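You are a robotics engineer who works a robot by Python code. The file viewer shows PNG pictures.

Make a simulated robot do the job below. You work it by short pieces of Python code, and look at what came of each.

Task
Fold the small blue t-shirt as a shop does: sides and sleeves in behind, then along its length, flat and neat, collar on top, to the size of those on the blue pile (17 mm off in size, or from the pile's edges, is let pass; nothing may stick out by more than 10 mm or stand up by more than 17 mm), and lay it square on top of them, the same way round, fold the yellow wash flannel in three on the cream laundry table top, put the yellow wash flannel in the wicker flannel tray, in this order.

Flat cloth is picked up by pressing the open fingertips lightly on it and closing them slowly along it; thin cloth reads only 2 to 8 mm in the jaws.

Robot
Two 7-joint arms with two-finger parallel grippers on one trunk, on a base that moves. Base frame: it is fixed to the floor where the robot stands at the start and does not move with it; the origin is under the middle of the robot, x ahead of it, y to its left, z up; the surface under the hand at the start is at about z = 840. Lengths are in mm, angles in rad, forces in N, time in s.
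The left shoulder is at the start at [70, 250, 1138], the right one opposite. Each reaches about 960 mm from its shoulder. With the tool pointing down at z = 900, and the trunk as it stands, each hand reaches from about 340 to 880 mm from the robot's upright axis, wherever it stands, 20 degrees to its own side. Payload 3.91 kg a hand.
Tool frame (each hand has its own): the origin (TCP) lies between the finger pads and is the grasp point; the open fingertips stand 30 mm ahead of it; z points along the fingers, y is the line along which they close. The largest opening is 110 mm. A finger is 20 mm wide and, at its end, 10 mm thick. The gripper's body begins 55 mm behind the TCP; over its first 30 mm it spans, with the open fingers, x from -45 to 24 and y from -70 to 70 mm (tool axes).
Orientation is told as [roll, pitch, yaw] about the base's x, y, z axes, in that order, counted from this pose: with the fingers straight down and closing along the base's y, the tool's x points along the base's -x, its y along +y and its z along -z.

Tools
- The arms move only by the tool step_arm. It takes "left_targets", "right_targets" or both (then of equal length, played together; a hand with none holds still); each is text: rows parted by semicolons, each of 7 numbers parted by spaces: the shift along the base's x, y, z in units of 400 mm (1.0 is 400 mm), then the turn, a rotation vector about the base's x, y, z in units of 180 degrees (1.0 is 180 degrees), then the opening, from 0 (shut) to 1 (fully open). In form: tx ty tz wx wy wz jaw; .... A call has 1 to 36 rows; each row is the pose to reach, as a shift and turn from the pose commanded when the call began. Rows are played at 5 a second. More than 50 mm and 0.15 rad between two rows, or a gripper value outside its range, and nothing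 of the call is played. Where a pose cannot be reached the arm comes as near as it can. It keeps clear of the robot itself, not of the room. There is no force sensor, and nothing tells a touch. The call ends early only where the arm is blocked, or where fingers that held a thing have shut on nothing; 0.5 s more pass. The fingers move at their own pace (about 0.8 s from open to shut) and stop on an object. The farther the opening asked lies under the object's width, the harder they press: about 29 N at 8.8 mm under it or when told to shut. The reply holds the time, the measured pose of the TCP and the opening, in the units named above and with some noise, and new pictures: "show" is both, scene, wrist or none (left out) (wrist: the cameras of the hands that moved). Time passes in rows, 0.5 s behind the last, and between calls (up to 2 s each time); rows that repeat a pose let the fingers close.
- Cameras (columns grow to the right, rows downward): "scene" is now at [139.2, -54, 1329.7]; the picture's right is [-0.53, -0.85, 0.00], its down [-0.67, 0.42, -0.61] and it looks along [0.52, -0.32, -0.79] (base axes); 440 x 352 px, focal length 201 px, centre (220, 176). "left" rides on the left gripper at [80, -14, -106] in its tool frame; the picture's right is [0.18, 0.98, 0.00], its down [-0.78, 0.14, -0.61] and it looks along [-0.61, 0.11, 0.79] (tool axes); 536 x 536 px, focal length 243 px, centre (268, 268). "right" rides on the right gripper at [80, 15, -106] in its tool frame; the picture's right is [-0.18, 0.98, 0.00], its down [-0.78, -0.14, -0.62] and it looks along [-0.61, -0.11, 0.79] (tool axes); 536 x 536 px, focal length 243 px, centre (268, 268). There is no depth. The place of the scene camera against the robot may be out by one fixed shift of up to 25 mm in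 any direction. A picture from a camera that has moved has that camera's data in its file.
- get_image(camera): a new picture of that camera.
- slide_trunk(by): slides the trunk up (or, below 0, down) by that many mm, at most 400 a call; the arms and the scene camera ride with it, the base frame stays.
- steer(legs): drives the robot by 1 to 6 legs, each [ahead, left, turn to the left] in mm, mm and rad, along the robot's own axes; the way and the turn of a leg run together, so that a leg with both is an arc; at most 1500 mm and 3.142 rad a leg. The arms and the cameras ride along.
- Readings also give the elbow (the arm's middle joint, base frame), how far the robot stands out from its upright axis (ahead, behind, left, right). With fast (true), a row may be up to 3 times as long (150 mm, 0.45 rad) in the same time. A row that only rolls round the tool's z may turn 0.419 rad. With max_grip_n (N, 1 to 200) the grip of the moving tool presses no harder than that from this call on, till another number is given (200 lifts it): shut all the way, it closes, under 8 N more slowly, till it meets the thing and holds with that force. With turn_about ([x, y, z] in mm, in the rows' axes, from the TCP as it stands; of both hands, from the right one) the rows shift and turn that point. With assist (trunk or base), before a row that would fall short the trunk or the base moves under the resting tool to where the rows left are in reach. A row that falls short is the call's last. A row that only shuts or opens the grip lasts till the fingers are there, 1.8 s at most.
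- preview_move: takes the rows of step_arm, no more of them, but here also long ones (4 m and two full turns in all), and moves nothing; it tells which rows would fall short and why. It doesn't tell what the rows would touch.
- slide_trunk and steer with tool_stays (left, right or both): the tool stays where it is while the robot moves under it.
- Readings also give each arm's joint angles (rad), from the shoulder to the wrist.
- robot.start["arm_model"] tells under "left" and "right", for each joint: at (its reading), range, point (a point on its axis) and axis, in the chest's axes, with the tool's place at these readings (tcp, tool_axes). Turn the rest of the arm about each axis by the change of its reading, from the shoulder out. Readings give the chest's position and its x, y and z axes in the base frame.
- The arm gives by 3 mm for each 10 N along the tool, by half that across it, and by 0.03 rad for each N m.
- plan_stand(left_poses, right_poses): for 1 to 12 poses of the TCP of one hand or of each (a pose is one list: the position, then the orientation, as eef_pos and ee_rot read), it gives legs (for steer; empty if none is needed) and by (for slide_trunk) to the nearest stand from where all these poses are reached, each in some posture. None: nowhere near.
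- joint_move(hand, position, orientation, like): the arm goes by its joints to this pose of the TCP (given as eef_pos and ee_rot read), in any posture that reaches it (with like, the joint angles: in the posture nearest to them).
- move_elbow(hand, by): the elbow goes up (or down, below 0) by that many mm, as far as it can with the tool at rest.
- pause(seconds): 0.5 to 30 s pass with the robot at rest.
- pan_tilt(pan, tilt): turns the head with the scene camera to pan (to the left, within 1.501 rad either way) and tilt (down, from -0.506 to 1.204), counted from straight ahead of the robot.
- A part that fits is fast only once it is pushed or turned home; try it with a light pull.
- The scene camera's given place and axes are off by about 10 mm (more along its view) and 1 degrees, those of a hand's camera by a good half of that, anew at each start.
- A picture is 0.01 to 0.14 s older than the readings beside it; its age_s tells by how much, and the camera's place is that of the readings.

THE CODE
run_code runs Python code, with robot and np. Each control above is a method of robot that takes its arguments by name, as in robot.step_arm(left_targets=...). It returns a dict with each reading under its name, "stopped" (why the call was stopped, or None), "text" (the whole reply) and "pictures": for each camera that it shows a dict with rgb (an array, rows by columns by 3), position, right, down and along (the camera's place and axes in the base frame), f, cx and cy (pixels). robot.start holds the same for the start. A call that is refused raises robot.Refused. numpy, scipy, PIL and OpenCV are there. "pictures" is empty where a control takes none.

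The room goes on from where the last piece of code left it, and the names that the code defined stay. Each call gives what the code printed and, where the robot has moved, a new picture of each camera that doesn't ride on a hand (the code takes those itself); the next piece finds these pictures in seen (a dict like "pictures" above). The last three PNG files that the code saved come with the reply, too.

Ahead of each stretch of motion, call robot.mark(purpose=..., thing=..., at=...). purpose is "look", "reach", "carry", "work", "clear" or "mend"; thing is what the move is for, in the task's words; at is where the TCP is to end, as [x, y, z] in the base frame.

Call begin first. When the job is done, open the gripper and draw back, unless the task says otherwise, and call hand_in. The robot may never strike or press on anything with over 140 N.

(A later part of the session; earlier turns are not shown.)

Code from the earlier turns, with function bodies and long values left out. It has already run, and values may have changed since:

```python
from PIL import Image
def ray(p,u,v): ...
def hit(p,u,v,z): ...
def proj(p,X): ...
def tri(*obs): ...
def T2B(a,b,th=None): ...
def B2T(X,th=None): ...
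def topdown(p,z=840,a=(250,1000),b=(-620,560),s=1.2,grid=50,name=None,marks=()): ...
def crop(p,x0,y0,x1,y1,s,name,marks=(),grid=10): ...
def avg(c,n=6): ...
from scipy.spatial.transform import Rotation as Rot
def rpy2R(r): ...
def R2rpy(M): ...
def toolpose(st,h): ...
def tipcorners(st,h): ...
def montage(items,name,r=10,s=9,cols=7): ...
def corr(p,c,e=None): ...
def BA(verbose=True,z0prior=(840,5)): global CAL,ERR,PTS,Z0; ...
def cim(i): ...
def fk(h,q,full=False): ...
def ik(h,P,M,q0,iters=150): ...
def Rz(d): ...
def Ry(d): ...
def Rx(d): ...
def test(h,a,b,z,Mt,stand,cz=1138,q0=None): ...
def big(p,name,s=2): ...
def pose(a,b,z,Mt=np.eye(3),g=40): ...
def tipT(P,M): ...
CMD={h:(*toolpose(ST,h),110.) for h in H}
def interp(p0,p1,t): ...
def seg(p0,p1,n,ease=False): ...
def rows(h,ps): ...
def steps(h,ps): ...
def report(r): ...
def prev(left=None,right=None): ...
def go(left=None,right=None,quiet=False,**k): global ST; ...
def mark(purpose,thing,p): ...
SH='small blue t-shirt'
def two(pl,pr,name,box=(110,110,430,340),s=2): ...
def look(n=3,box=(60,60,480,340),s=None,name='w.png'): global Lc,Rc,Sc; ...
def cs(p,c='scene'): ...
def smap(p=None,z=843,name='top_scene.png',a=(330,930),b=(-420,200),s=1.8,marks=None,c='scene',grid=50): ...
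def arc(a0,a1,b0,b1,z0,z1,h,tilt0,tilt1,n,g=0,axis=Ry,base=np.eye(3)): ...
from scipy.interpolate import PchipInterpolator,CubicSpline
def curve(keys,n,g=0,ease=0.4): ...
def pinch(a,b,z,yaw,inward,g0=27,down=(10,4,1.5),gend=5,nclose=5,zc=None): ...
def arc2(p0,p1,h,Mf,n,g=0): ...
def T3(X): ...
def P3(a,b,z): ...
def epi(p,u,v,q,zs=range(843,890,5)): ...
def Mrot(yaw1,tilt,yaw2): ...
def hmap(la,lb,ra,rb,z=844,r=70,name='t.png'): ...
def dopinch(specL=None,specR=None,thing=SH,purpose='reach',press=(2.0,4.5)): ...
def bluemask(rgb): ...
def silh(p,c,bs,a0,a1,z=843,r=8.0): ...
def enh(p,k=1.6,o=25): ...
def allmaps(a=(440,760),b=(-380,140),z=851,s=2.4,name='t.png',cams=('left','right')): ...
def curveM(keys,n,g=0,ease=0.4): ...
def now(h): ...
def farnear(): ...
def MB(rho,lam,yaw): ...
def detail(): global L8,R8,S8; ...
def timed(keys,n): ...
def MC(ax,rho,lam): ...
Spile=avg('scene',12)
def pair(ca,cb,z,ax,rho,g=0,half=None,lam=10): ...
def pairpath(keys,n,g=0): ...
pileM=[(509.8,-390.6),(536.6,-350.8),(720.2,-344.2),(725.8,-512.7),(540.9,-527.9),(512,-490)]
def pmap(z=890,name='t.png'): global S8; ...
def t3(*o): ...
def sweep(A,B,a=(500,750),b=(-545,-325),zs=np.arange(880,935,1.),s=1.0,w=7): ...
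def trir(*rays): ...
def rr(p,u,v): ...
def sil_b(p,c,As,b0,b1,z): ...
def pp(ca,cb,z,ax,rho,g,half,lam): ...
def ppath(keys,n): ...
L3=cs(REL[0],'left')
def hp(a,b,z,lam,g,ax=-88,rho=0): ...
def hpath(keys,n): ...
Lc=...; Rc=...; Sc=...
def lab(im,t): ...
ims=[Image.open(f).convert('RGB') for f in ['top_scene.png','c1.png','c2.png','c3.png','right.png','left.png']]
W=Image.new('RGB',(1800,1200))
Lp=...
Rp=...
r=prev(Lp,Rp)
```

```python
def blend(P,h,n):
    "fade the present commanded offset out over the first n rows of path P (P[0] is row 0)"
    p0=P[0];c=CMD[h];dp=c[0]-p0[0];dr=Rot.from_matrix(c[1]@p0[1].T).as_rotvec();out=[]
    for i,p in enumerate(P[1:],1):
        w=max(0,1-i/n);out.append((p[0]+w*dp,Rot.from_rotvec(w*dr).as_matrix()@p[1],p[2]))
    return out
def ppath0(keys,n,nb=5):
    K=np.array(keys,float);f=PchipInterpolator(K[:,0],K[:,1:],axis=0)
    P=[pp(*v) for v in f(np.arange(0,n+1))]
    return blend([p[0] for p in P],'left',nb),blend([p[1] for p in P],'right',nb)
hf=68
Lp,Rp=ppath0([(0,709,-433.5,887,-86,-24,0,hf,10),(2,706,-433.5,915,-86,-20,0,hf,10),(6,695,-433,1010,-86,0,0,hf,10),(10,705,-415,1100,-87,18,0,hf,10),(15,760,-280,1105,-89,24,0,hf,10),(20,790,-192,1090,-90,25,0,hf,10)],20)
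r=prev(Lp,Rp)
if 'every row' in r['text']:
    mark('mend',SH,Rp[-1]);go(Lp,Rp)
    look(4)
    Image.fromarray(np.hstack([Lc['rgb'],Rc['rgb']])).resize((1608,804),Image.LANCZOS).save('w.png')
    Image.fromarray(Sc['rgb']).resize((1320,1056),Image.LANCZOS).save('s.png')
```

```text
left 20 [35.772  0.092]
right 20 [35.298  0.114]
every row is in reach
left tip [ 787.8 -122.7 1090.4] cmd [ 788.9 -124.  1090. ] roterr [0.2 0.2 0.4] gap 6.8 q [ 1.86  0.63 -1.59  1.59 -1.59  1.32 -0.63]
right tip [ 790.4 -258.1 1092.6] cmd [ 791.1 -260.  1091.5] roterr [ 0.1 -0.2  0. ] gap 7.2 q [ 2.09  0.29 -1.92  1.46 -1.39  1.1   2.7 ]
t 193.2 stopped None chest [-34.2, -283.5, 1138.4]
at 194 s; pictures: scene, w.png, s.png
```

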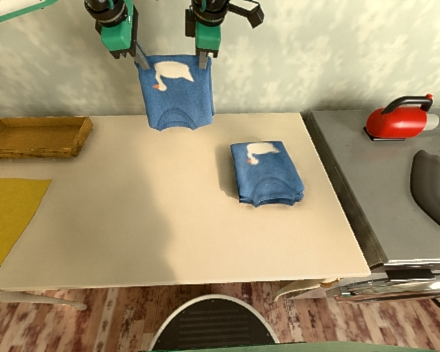

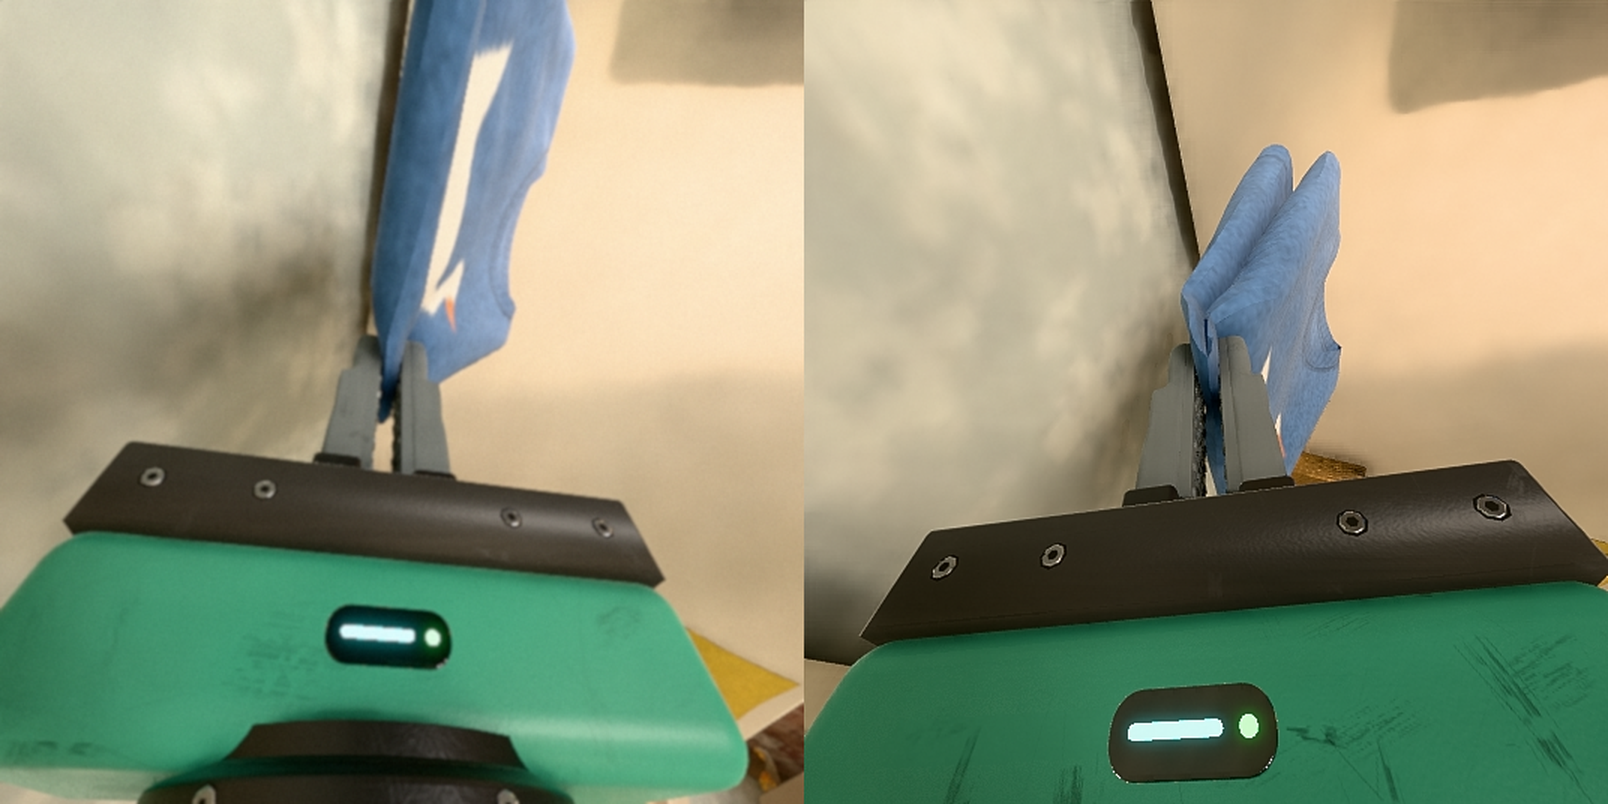

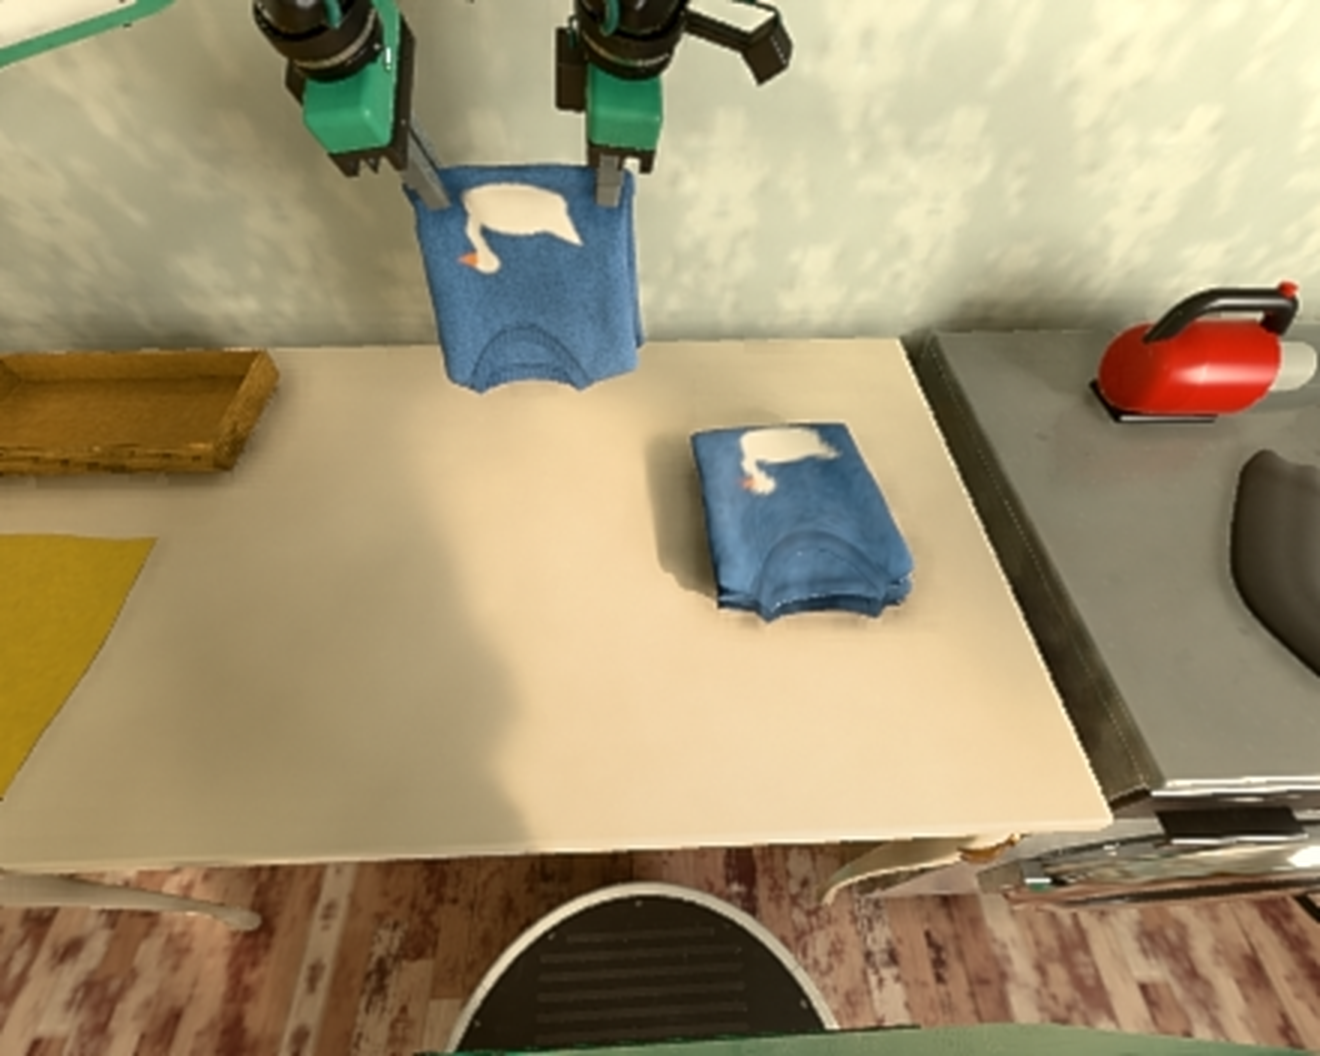

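```python
Spile2=avg('scene',14);S_=cs(Spile2);L_=cs(Lc,'left');R_=cs(Rc,'right')
a=topdown(cs(Spile2),z=872,a=(470,780),b=(-570,-310),s=2.7,grid=20,marks=pileM)
b=topdown(cs(Spile),z=872,a=(470,780),b=(-570,-310),s=2.7,grid=20,marks=pileM)
Image.fromarray(np.hstack([a,b])).save('t.png')
print('neckL',t3((S_,160,131),(L_,343.5,208),(R_,357.7,232)))
print('neckR',t3((S_,194.7,130.3),(L_,361,116)))
print('R shoulder',t3((S_,211.7,124),(R_,352,101)))
```

```text
neckL (array([ 755.8, -115.3,  903.9]), [1.8, 2.6, 4.0])
neckR (array([ 770.1, -220.9,  888.9]), [3.4, 3.4])
R shoulder (array([ 777.5, -278.8,  909.7]), [2.4, 2.4])
at 194 s; pictures: t.png
```

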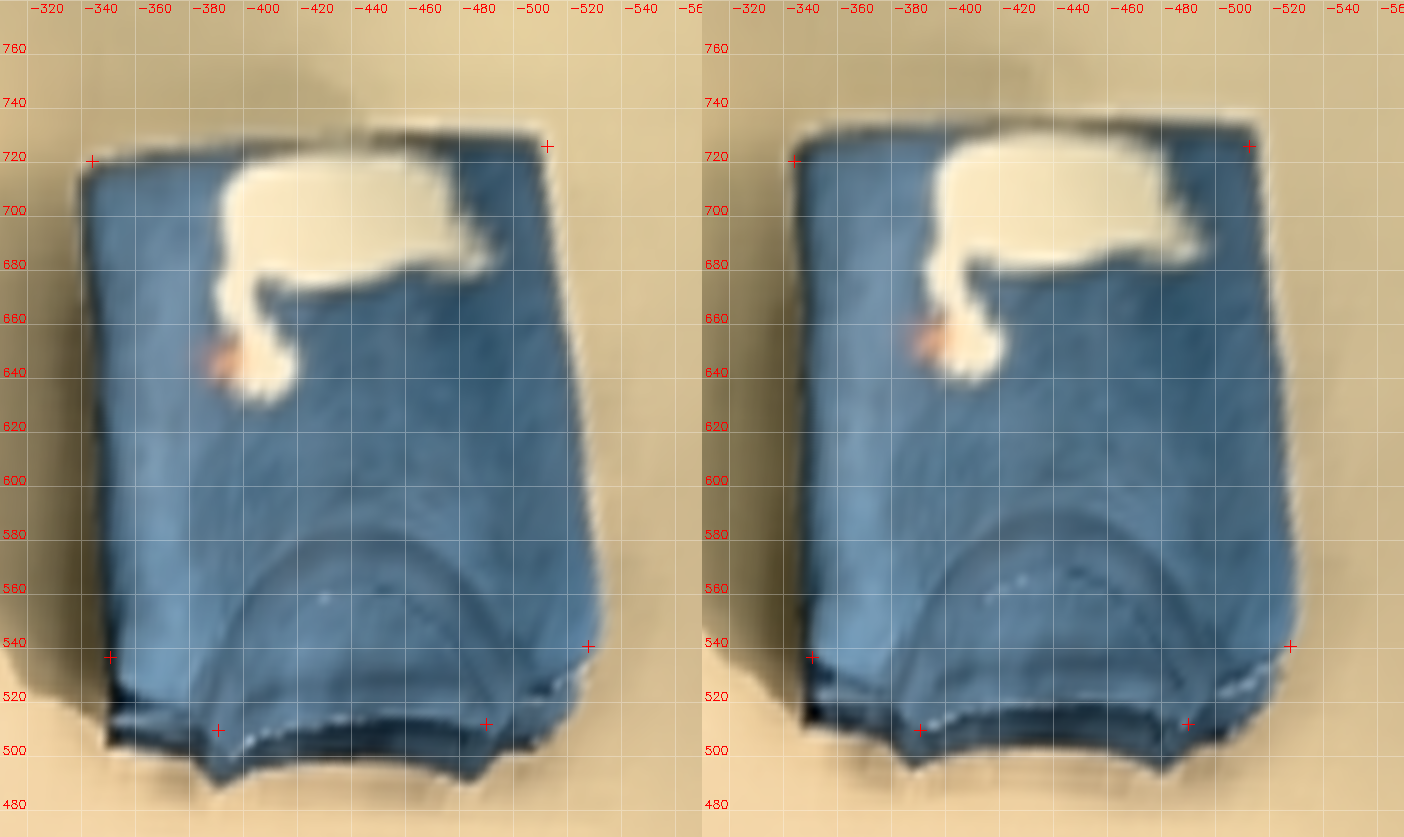

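```python
Lp,Rp=ppath0([(0,790,-192,1090,-90,25,0,hf,10),(3,792,-192,1052,-90,42,0,hf,10),(6,755,-192,1016,-90,48,0,hf,10),(9,695,-192,966,-90,48,0,hf,10),(12,635,-192,908,-90,42,0,hf,10),(15,592,-192,870,-90,34,0,hf,10),(17,580,-192,860,-90,30,0,hf,10)],17)
r=prev(Lp,Rp)
if 'every row' in r['text']:
    mark('mend',SH,Rp[-1]);go(Lp,Rp)
    look(4)
    Image.fromarray(np.hstack([Lc['rgb'],Rc['rgb']])).resize((1608,804),Image.LANCZOS).save('w.png')
    smap(z=855,a=(500,860),b=(-350,-30),s=2.6,marks=[],grid=20,name='t.png');
```

```text
left 17 [27.987  0.124]
right 17 [27.987  0.124]
every row is in reach
left tip [ 577.2 -122.7  861.2] cmd [ 578.9 -124.   860. ] roterr [-0.   0.3  0.4] gap 6.8 q [ 1.53  0.86 -1.82  2.35 -2.33  1.2   0.03]
right tip [ 579.7 -259.   862.1] cmd [ 581.1 -260.   861.5] roterr [ 0.1 -0.3  0.3] gap 7.0 q [ 0.97  0.39 -1.25  2.18 -2.55  1.73  3.02]
t 197.5 stopped None chest [-35.3, -282.6, 1138.4]
at 198 s; pictures: scene, w.png, t.png
```

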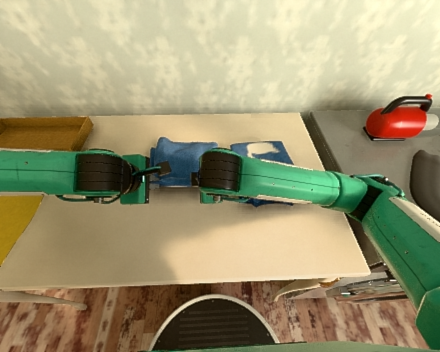

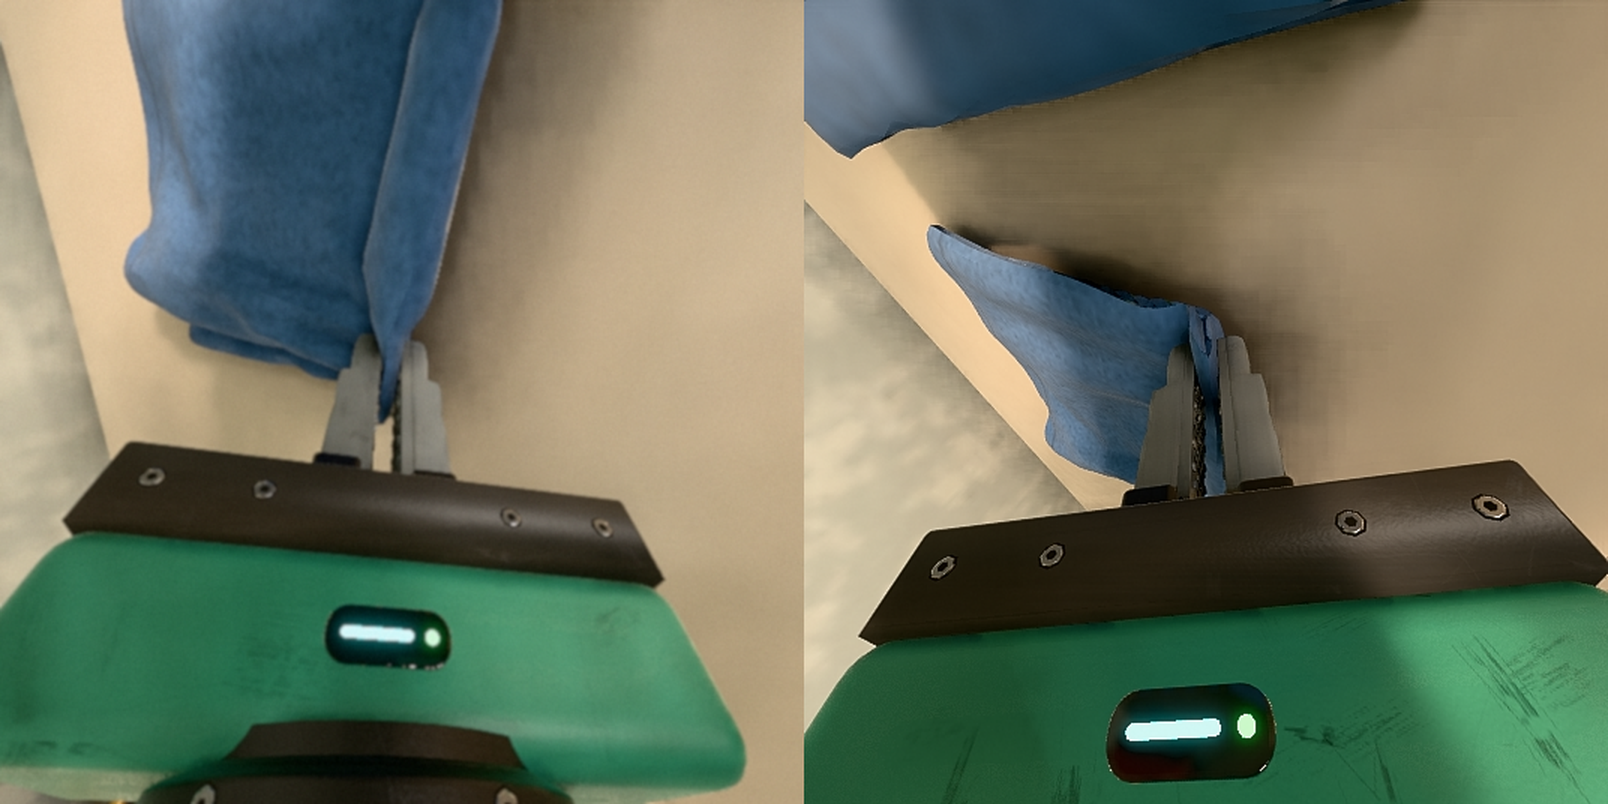

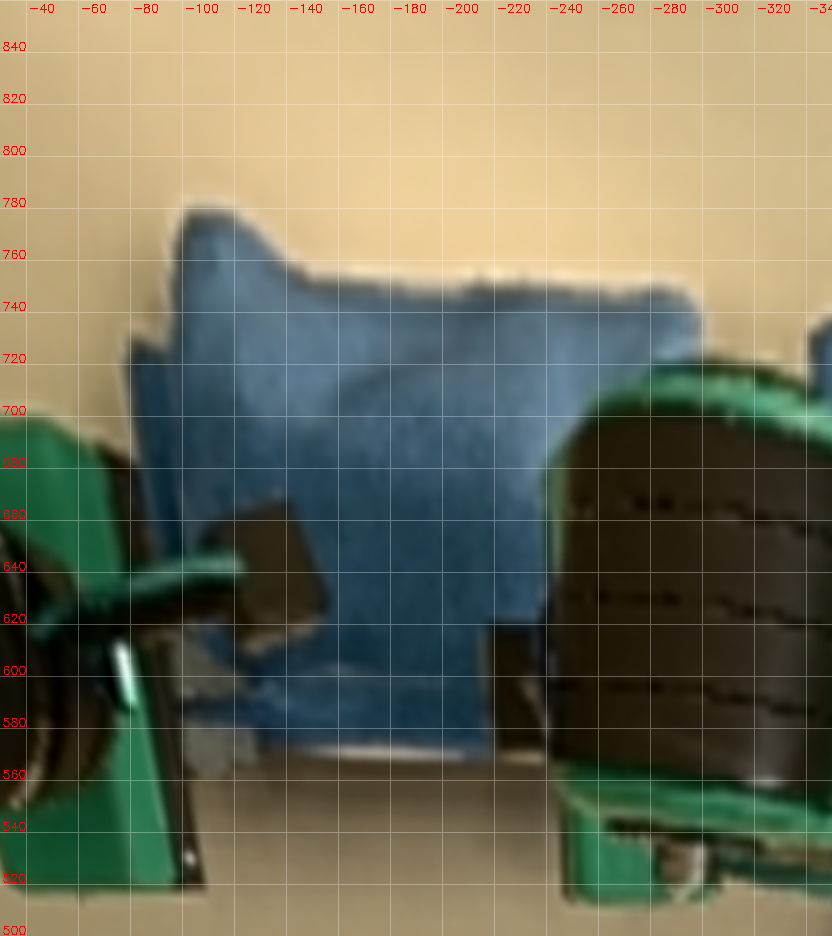

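```python
Lp,Rp=ppath0([(0,580,-192,860,-90,30,0,hf,10),(3,592,-192,915,-90,42,0,hf,10),(6,612,-192,975,-90,52,0,hf,10),(8,628,-192,1003,-90,55,0,hf,10)],8)
r=prev(Lp,Rp)
def show(n=4):
    look(n)
    Image.fromarray(np.hstack([Lc['rgb'],Rc['rgb']])).resize((1608,804),Image.LANCZOS).save('w.png')
if 'every row' in r['text']:
    mark('mend',SH,Rp[-1]);go(Lp,Rp)
    show()
    Image.fromarray(Sc['rgb']).resize((1320,1056),Image.LANCZOS).save('s.png')
```

```text
left 8 [20.463  0.074]
right 8 [20.463  0.074]
every row is in reach
left tip [ 625.6 -122.9 1003.6] cmd [ 626.9 -124.  1003. ] roterr [-0.1  0.4  0.2] gap 6.8 q [ 1.68  0.89 -1.72  2.44 -2.55  1.31  0.06]
right tip [ 628.3 -258.5 1006.1] cmd [ 629.1 -260.  1004.5] roterr [-0.1 -0.2  0.1] gap 7.0 q [ 1.17  0.35 -1.22  2.26 -2.77  1.82  2.95]
t 199.6 stopped None chest [-35.1, -282.6, 1138.0]
at 200 s; pictures: scene, w.png, s.png
```

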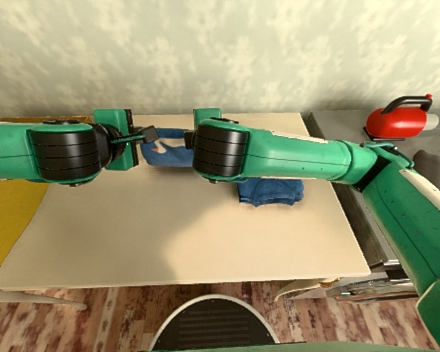

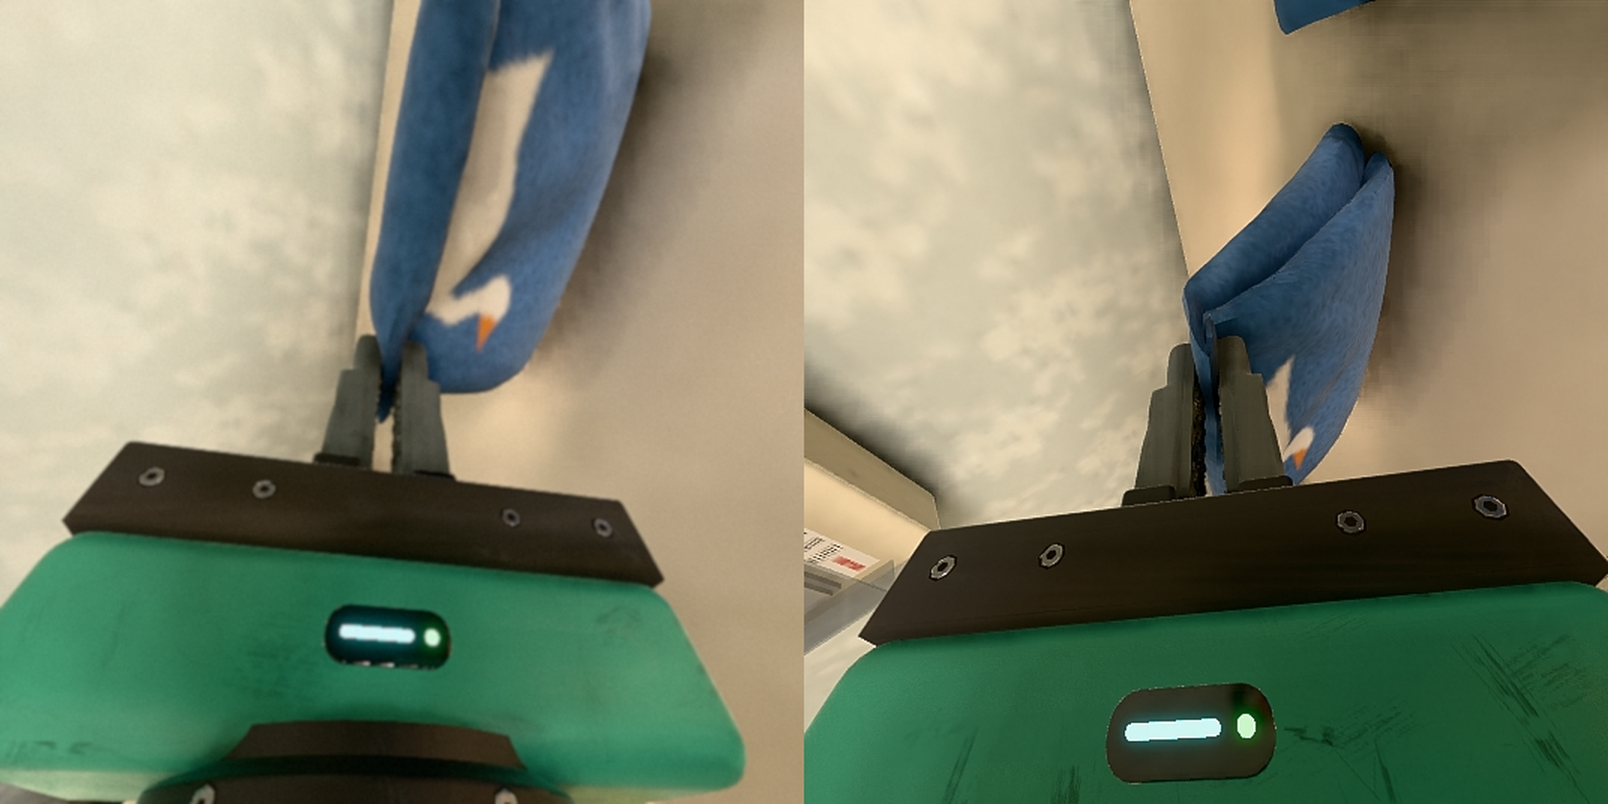

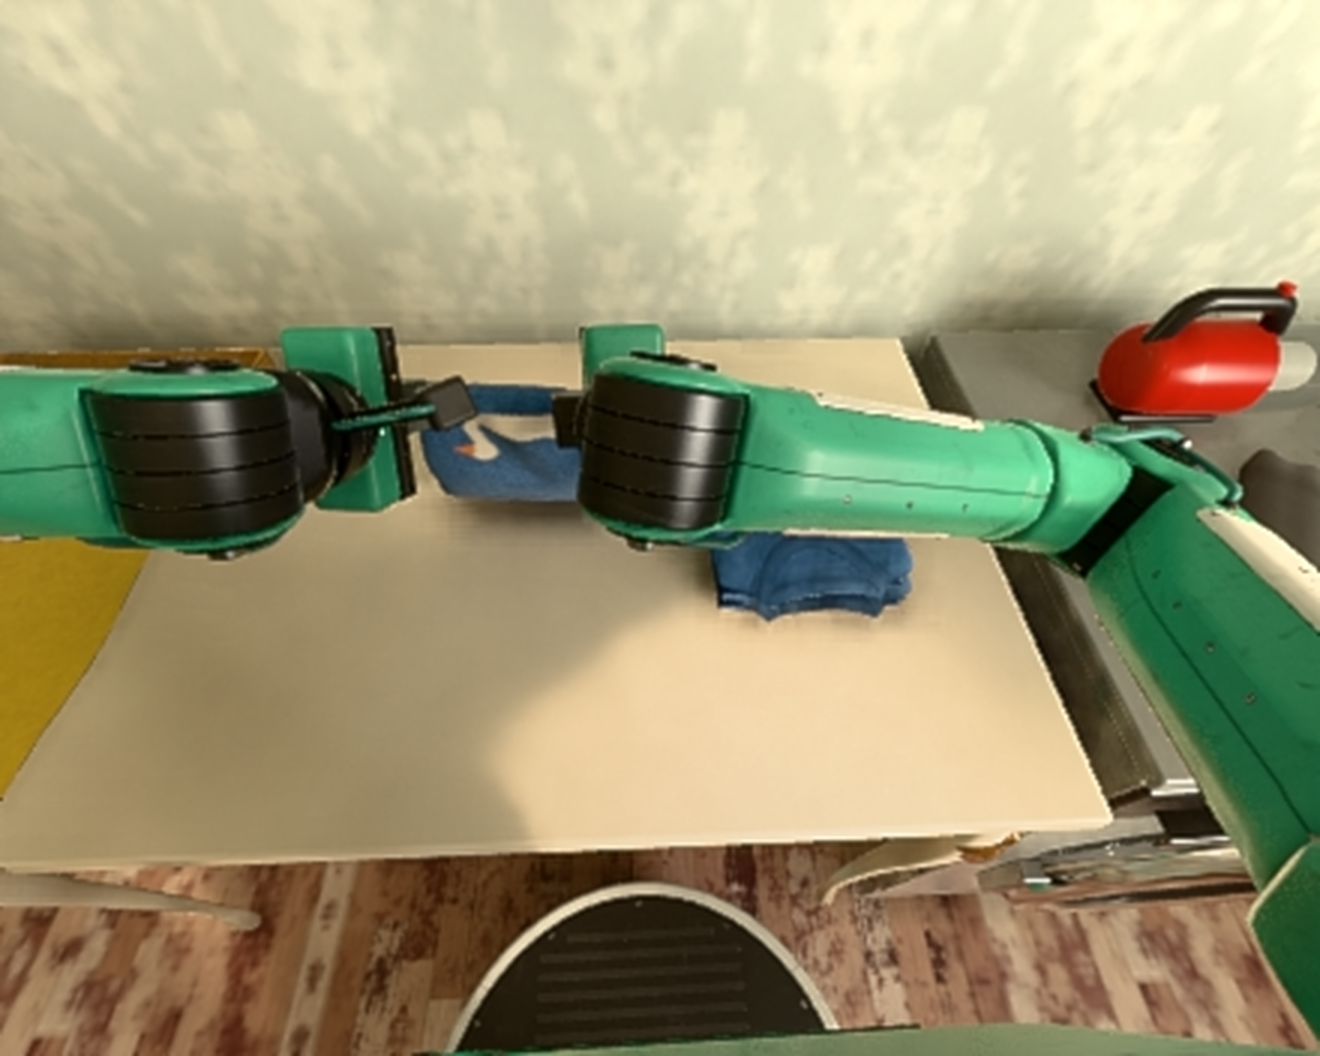

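```python
S_=cs(Sc);L_=cs(Lc,'left');R_=cs(Rc,'right')
print(T3(L_['position']),T3(R_['position']))
print('R sh',[T3(hit(R_,384,103,z)).round(0) for z in (843,855,870)])
print('hem',[T3(hit(R_,357,83,z)).round(0) for z in (843,855,870)])
print('front sil R',[T3(hit(R_,u,v,843)).round(0) for u,v in ((393,130),(385,200),(365,270))])
print('front sil L',[T3(hit(L_,u,v,843)).round(0) for u,v in ((433,10),(405,120),(360,225))])
print('front sil S',[T3(hit(S_,u,v,843)).round(0) for u,v in ((150,165),(180,167))])
crop(Rc,230,60,420,330,4,'a.png');
```

```text
[ 508.1 -182.5 1096.9] [ 530.4 -355.1 1059.9]
R sh [array([ 673., -279.,  843.]), array([ 665., -284.,  855.]), array([ 655., -289.,  870.])]
hem [array([ 702., -292.,  843.]), array([ 693., -296.,  855.]), array([ 681., -300.,  870.])]
front sil R [array([ 660., -260.,  843.]), array([ 654., -191.,  843.]), array([662., -69., 843.])]
front sil L [array([ 657., -292.,  843.]), array([ 645., -216.,  843.]), array([ 650., -112.,  843.])]
front sil S [array([663., -83., 843.]), array([ 652., -179.,  843.])]
at 200 s; pictures: a.png
```

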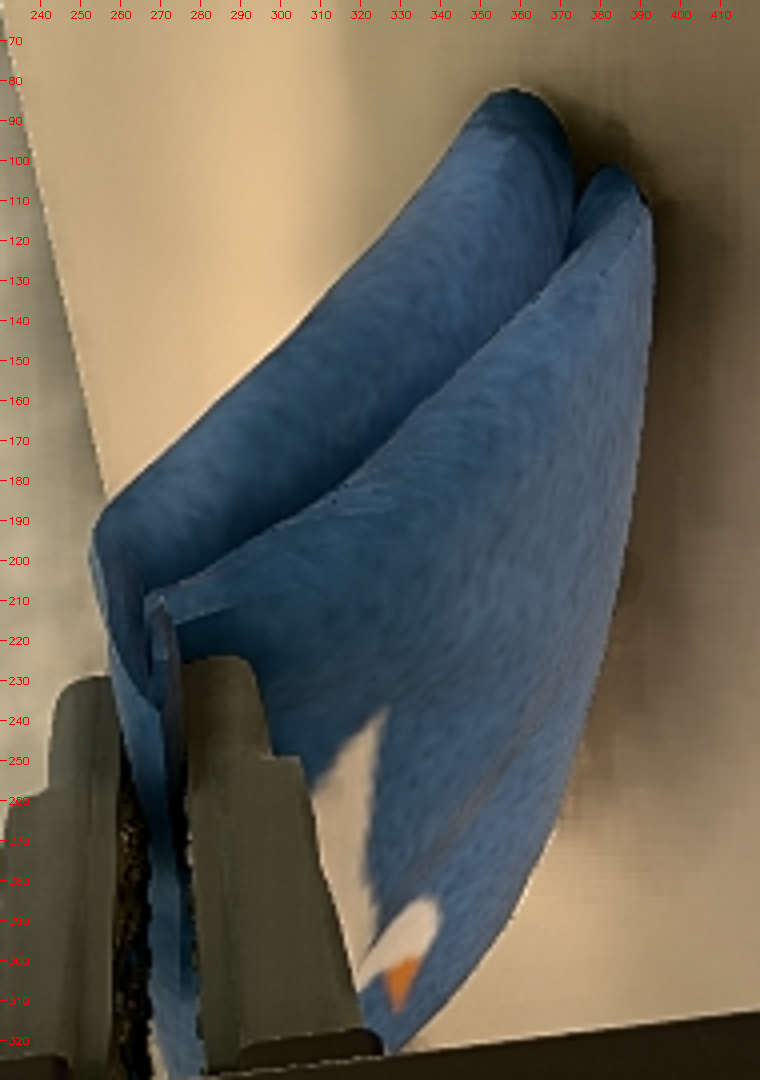

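```python
Lp,Rp=ppath0([(0,628,-192,1003,-90,55,0,hf,10),(3,670,-192,1005,-90,56,0,hf,10),(8,752,-192,1003,-90,56,0,hf,10)],8)
r=prev(Lp,Rp)
if 'every row' in r['text']:
    mark('mend',SH,Rp[-1]);go(Lp,Rp)
    show()
    S_=cs(Sc);L_=cs(Lc,'left');R_=cs(Rc,'right')
    crop(Rc,230,60,480,330,4,'a.png');
```

```text
left 8 [17.605  0.008]
right 8 [17.605  0.008]
every row is in reach
left tip [ 750.2 -123.  1004.4] cmd [ 750.9 -124.  1003. ] roterr [-0.5  0.2  0.2] gap 6.8 q [ 1.66  0.81 -1.71  2.09 -2.51  1.08 -0.1 ]
right tip [ 751.7 -258.6 1005.6] cmd [ 753.1 -260.  1004.5] roterr [0.  0.1 0.1] gap 7.0 q [ 1.21  0.38 -1.19  1.94 -2.74  1.52  2.81]
t 202.1 stopped None chest [-34.3, -283.1, 1139.0]
at 203 s; pictures: scene, w.png, a.png
```

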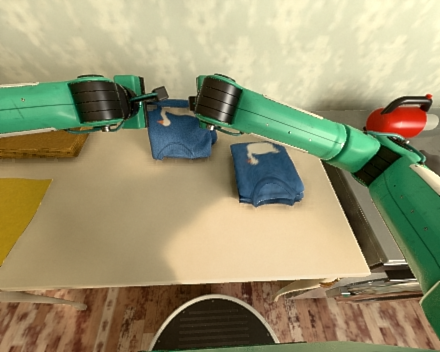

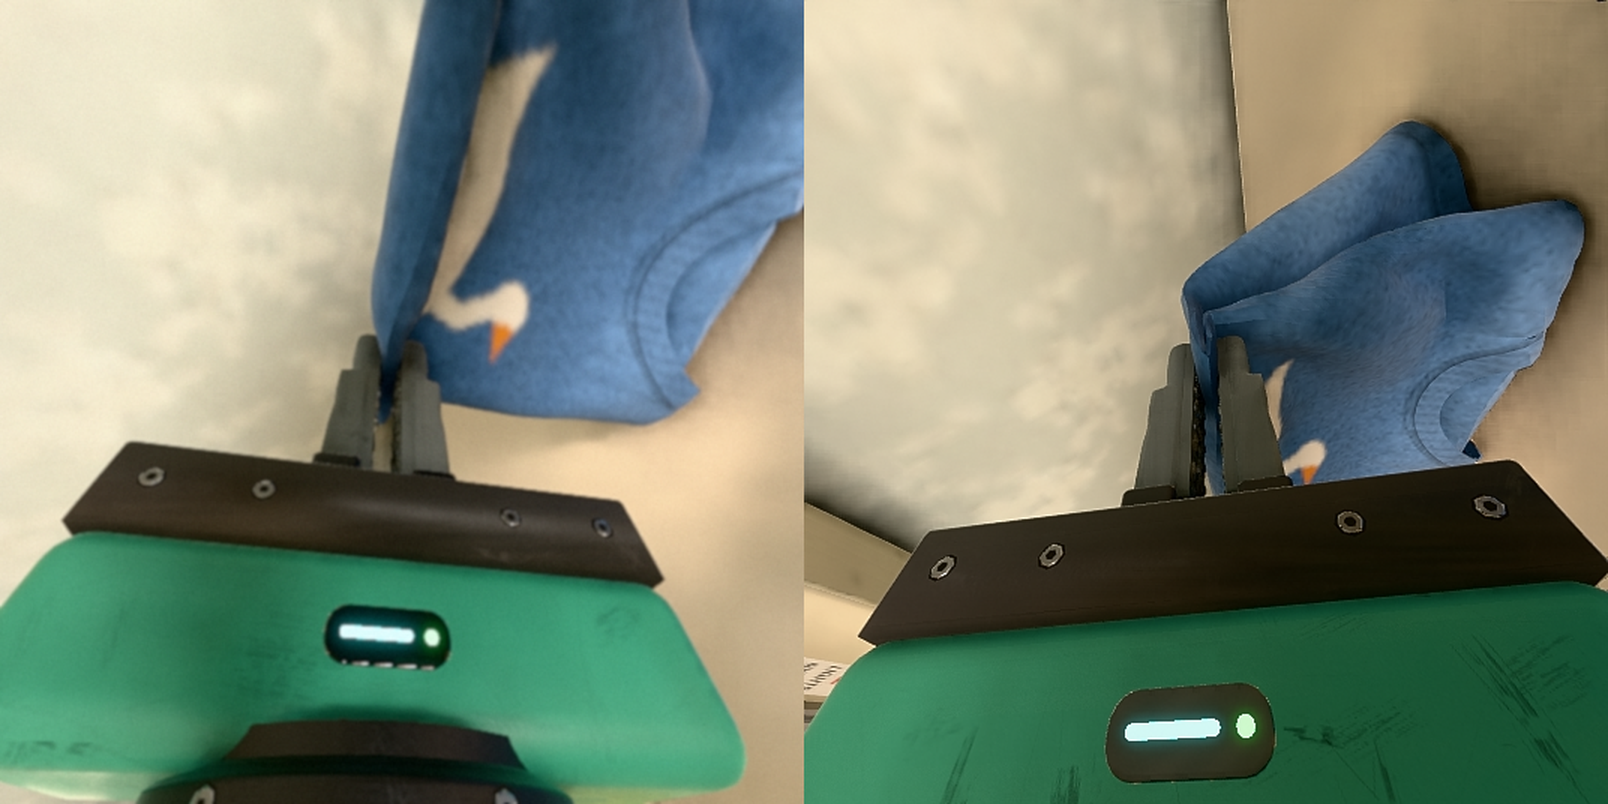

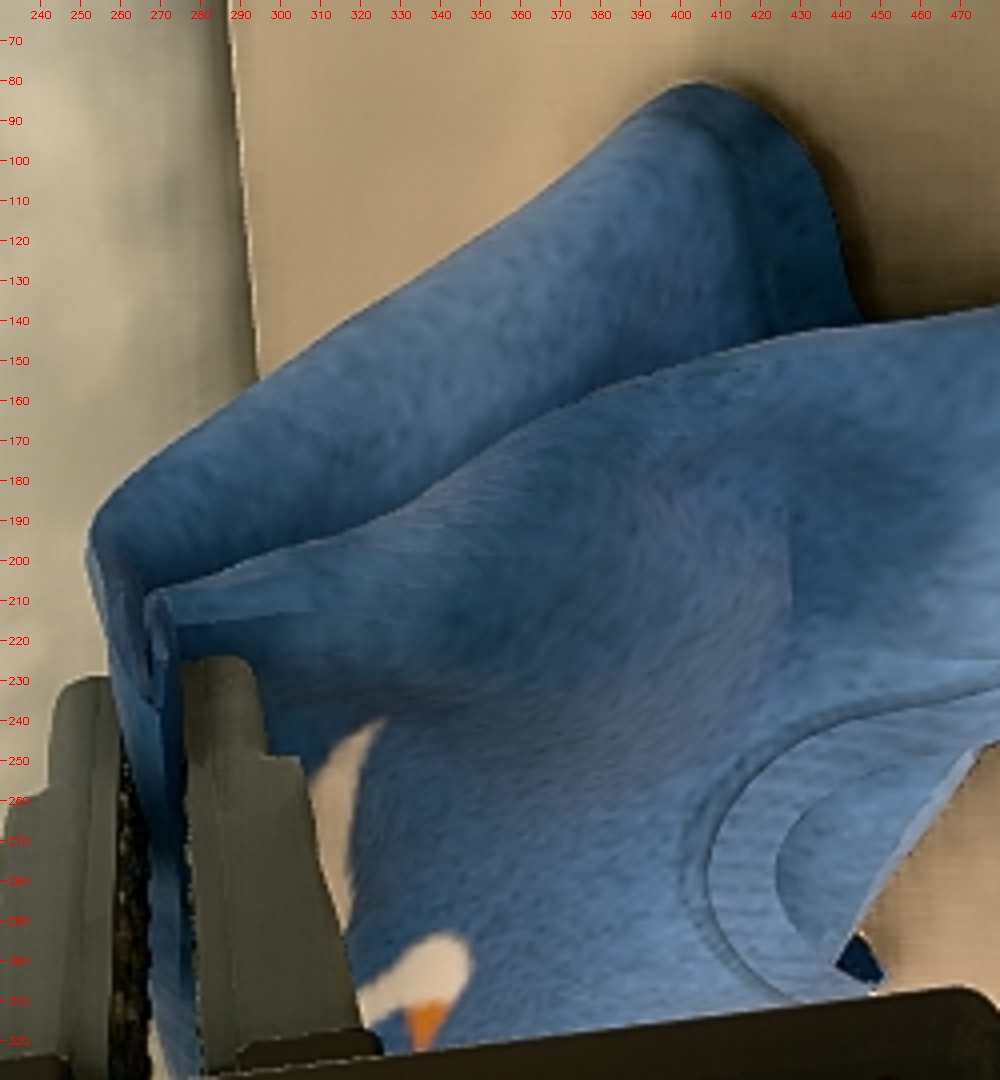

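```python
Lp,Rp=ppath0([(0,752,-192,1003,-90,56,0,hf,10),(3,775,-192,1048,-90,56,0,hf,10),(7,848,-192,1055,-90,56,0,hf,10),(10,850,-192,1034,-90,56,0,hf,10),(13,800,-192,1020,-90,56,0,hf,10),(17,715,-192,1003,-90,54,0,hf,10)],17)
r=prev(Lp,Rp)
if 'every row' in r['text']:
    mark('mend',SH,Rp[-1]);go(Lp,Rp)
    show()
    S_=cs(Sc);L_=cs(Lc,'left');R_=cs(Rc,'right')
    crop(Rc,200,40,450,330,4,'a.png');
```

```text
left 17 [24.148  0.013]
right 17 [24.148  0.013]
every row is in reach
left tip [ 712.3 -122.5 1004.4] cmd [ 713.9 -124.  1003. ] roterr [ 0.1 -0.1  0.1] gap 6.8 q [ 1.7   0.83 -1.73  2.19 -2.48  1.14 -0.06]
right tip [ 714.8 -258.8 1005.5] cmd [ 716.1 -260.  1004.5] roterr [ 0.1 -0.3  0.2] gap 7.0 q [ 1.19  0.38 -1.18  2.04 -2.72  1.61  2.84]
t 206.8 stopped None chest [-35.1, -282.7, 1137.4]
at 208 s; pictures: scene, w.png, a.png
```

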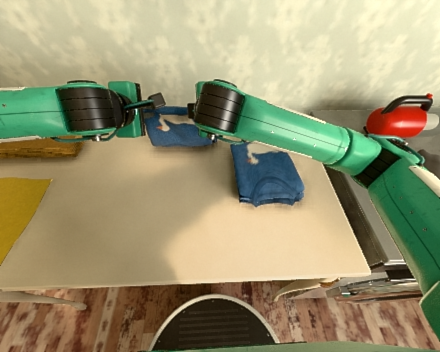

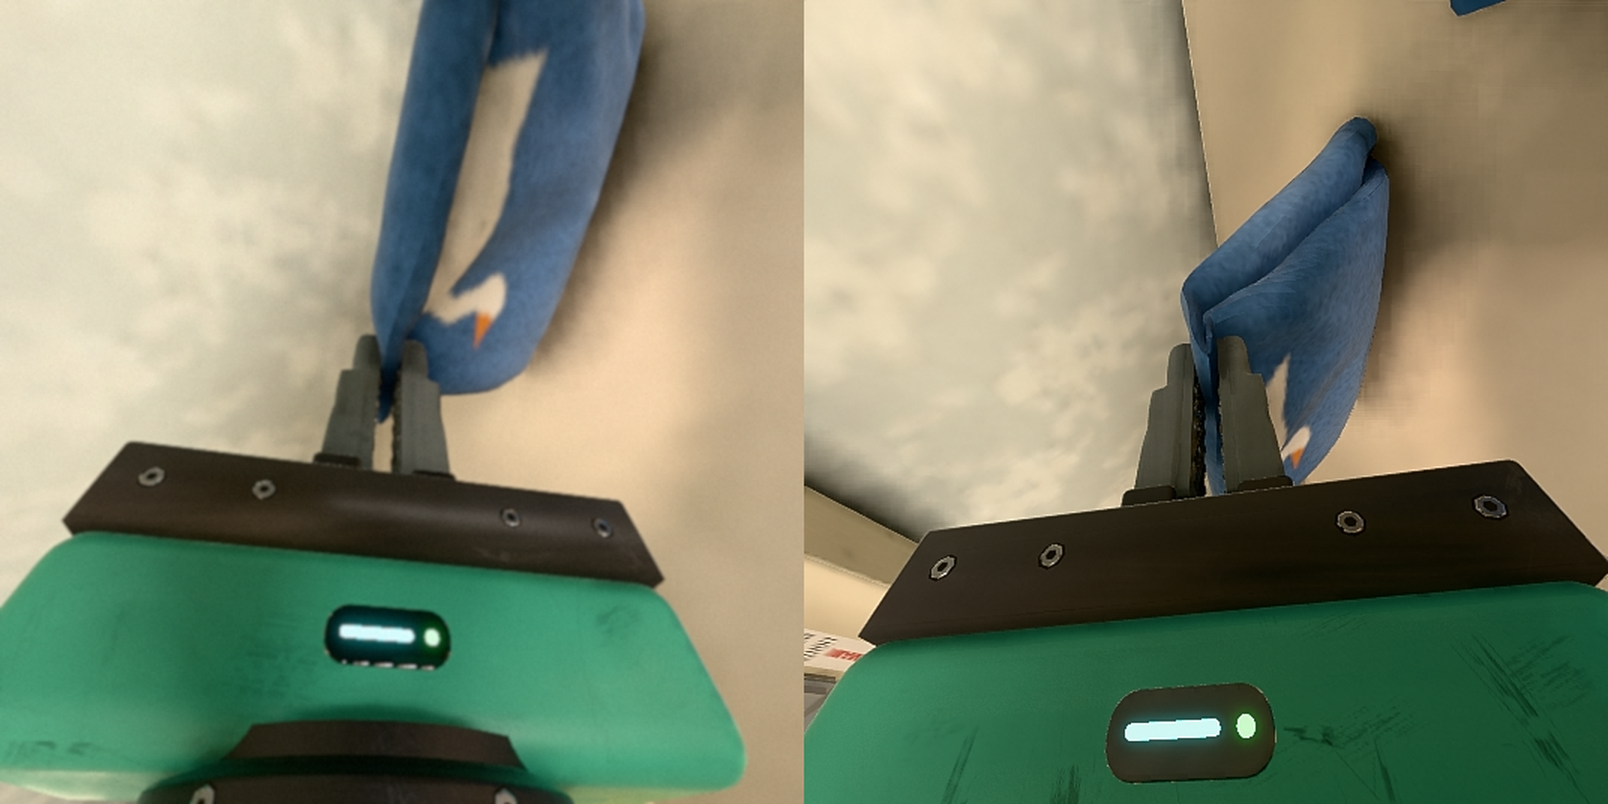

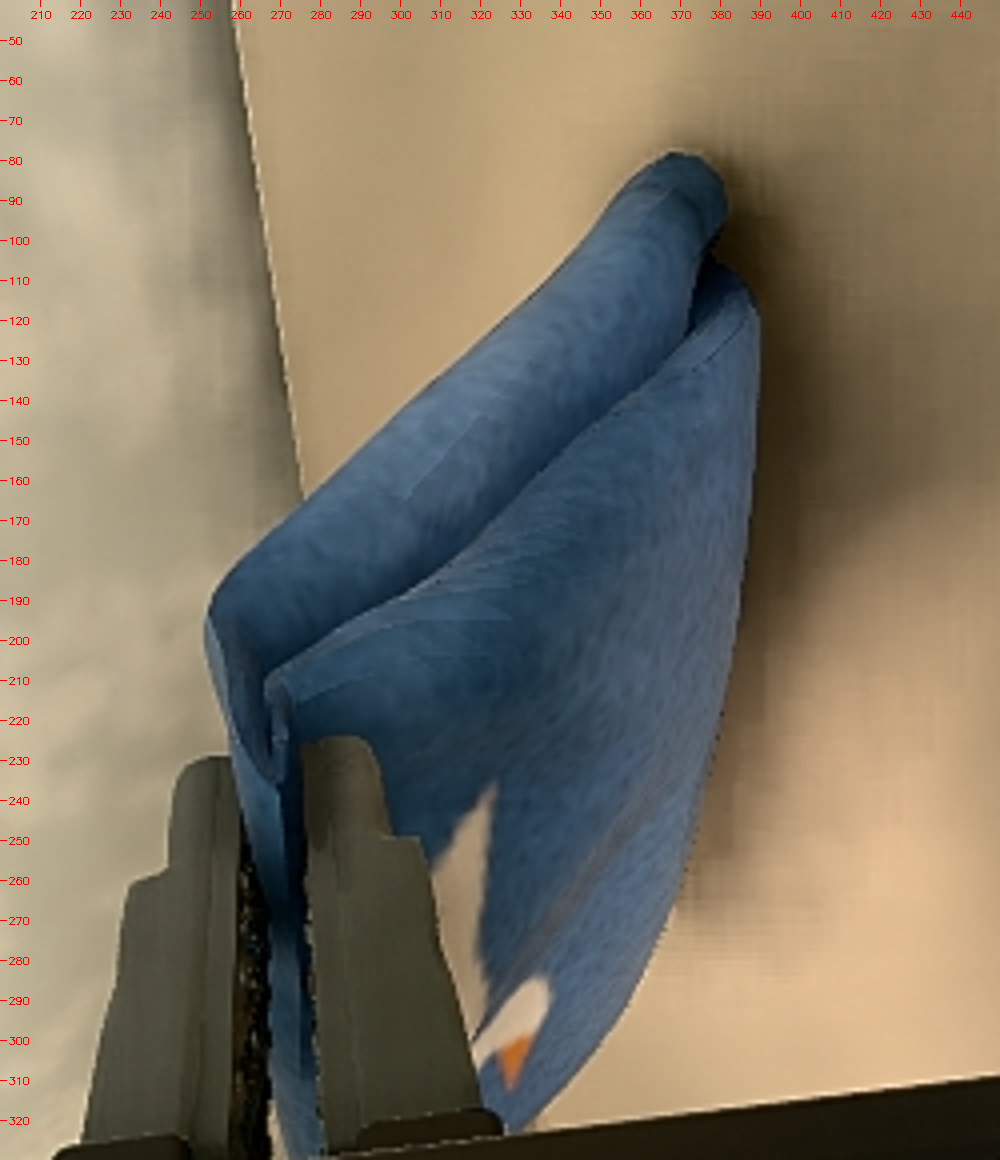

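```python
Lp,Rp=ppath0([(0,715,-192,1003,-90,54,0,hf,10),(3,678,-192,965,-90,50,0,hf,10),(6,628,-192,910,-90,44,0,hf,10),(9,590,-192,871,-90,37,0,hf,10),(11,578,-192,860,-90,34,0,hf,10)],11)
r=prev(Lp,Rp)
if 'every row' in r['text']:
    mark('mend',SH,Rp[-1]);go(Lp,Rp)
    show()
    smap(z=855,a=(500,860),b=(-350,-30),s=2.6,marks=[],grid=20,name='t.png');
```

```text
left 11 [25.494  0.043]
right 11 [25.494  0.043]
every row is in reach
left tip [ 575.6 -123.   861.4] cmd [ 576.9 -124.   860. ] roterr [0.2 0.3 0.2] gap 6.8 q [ 1.5   0.87 -1.83  2.38 -2.44  1.23  0.06]
right tip [ 577.9 -258.7  862.7] cmd [ 579.1 -260.   861.5] roterr [ 0.2 -0.1  0.2] gap 7.0 q [ 0.95  0.38 -1.26  2.21 -2.64  1.74  3.02]
t 210.1 stopped None chest [-35.5, -282.4, 1137.9]
at 212 s; pictures: scene, w.png, t.png
```

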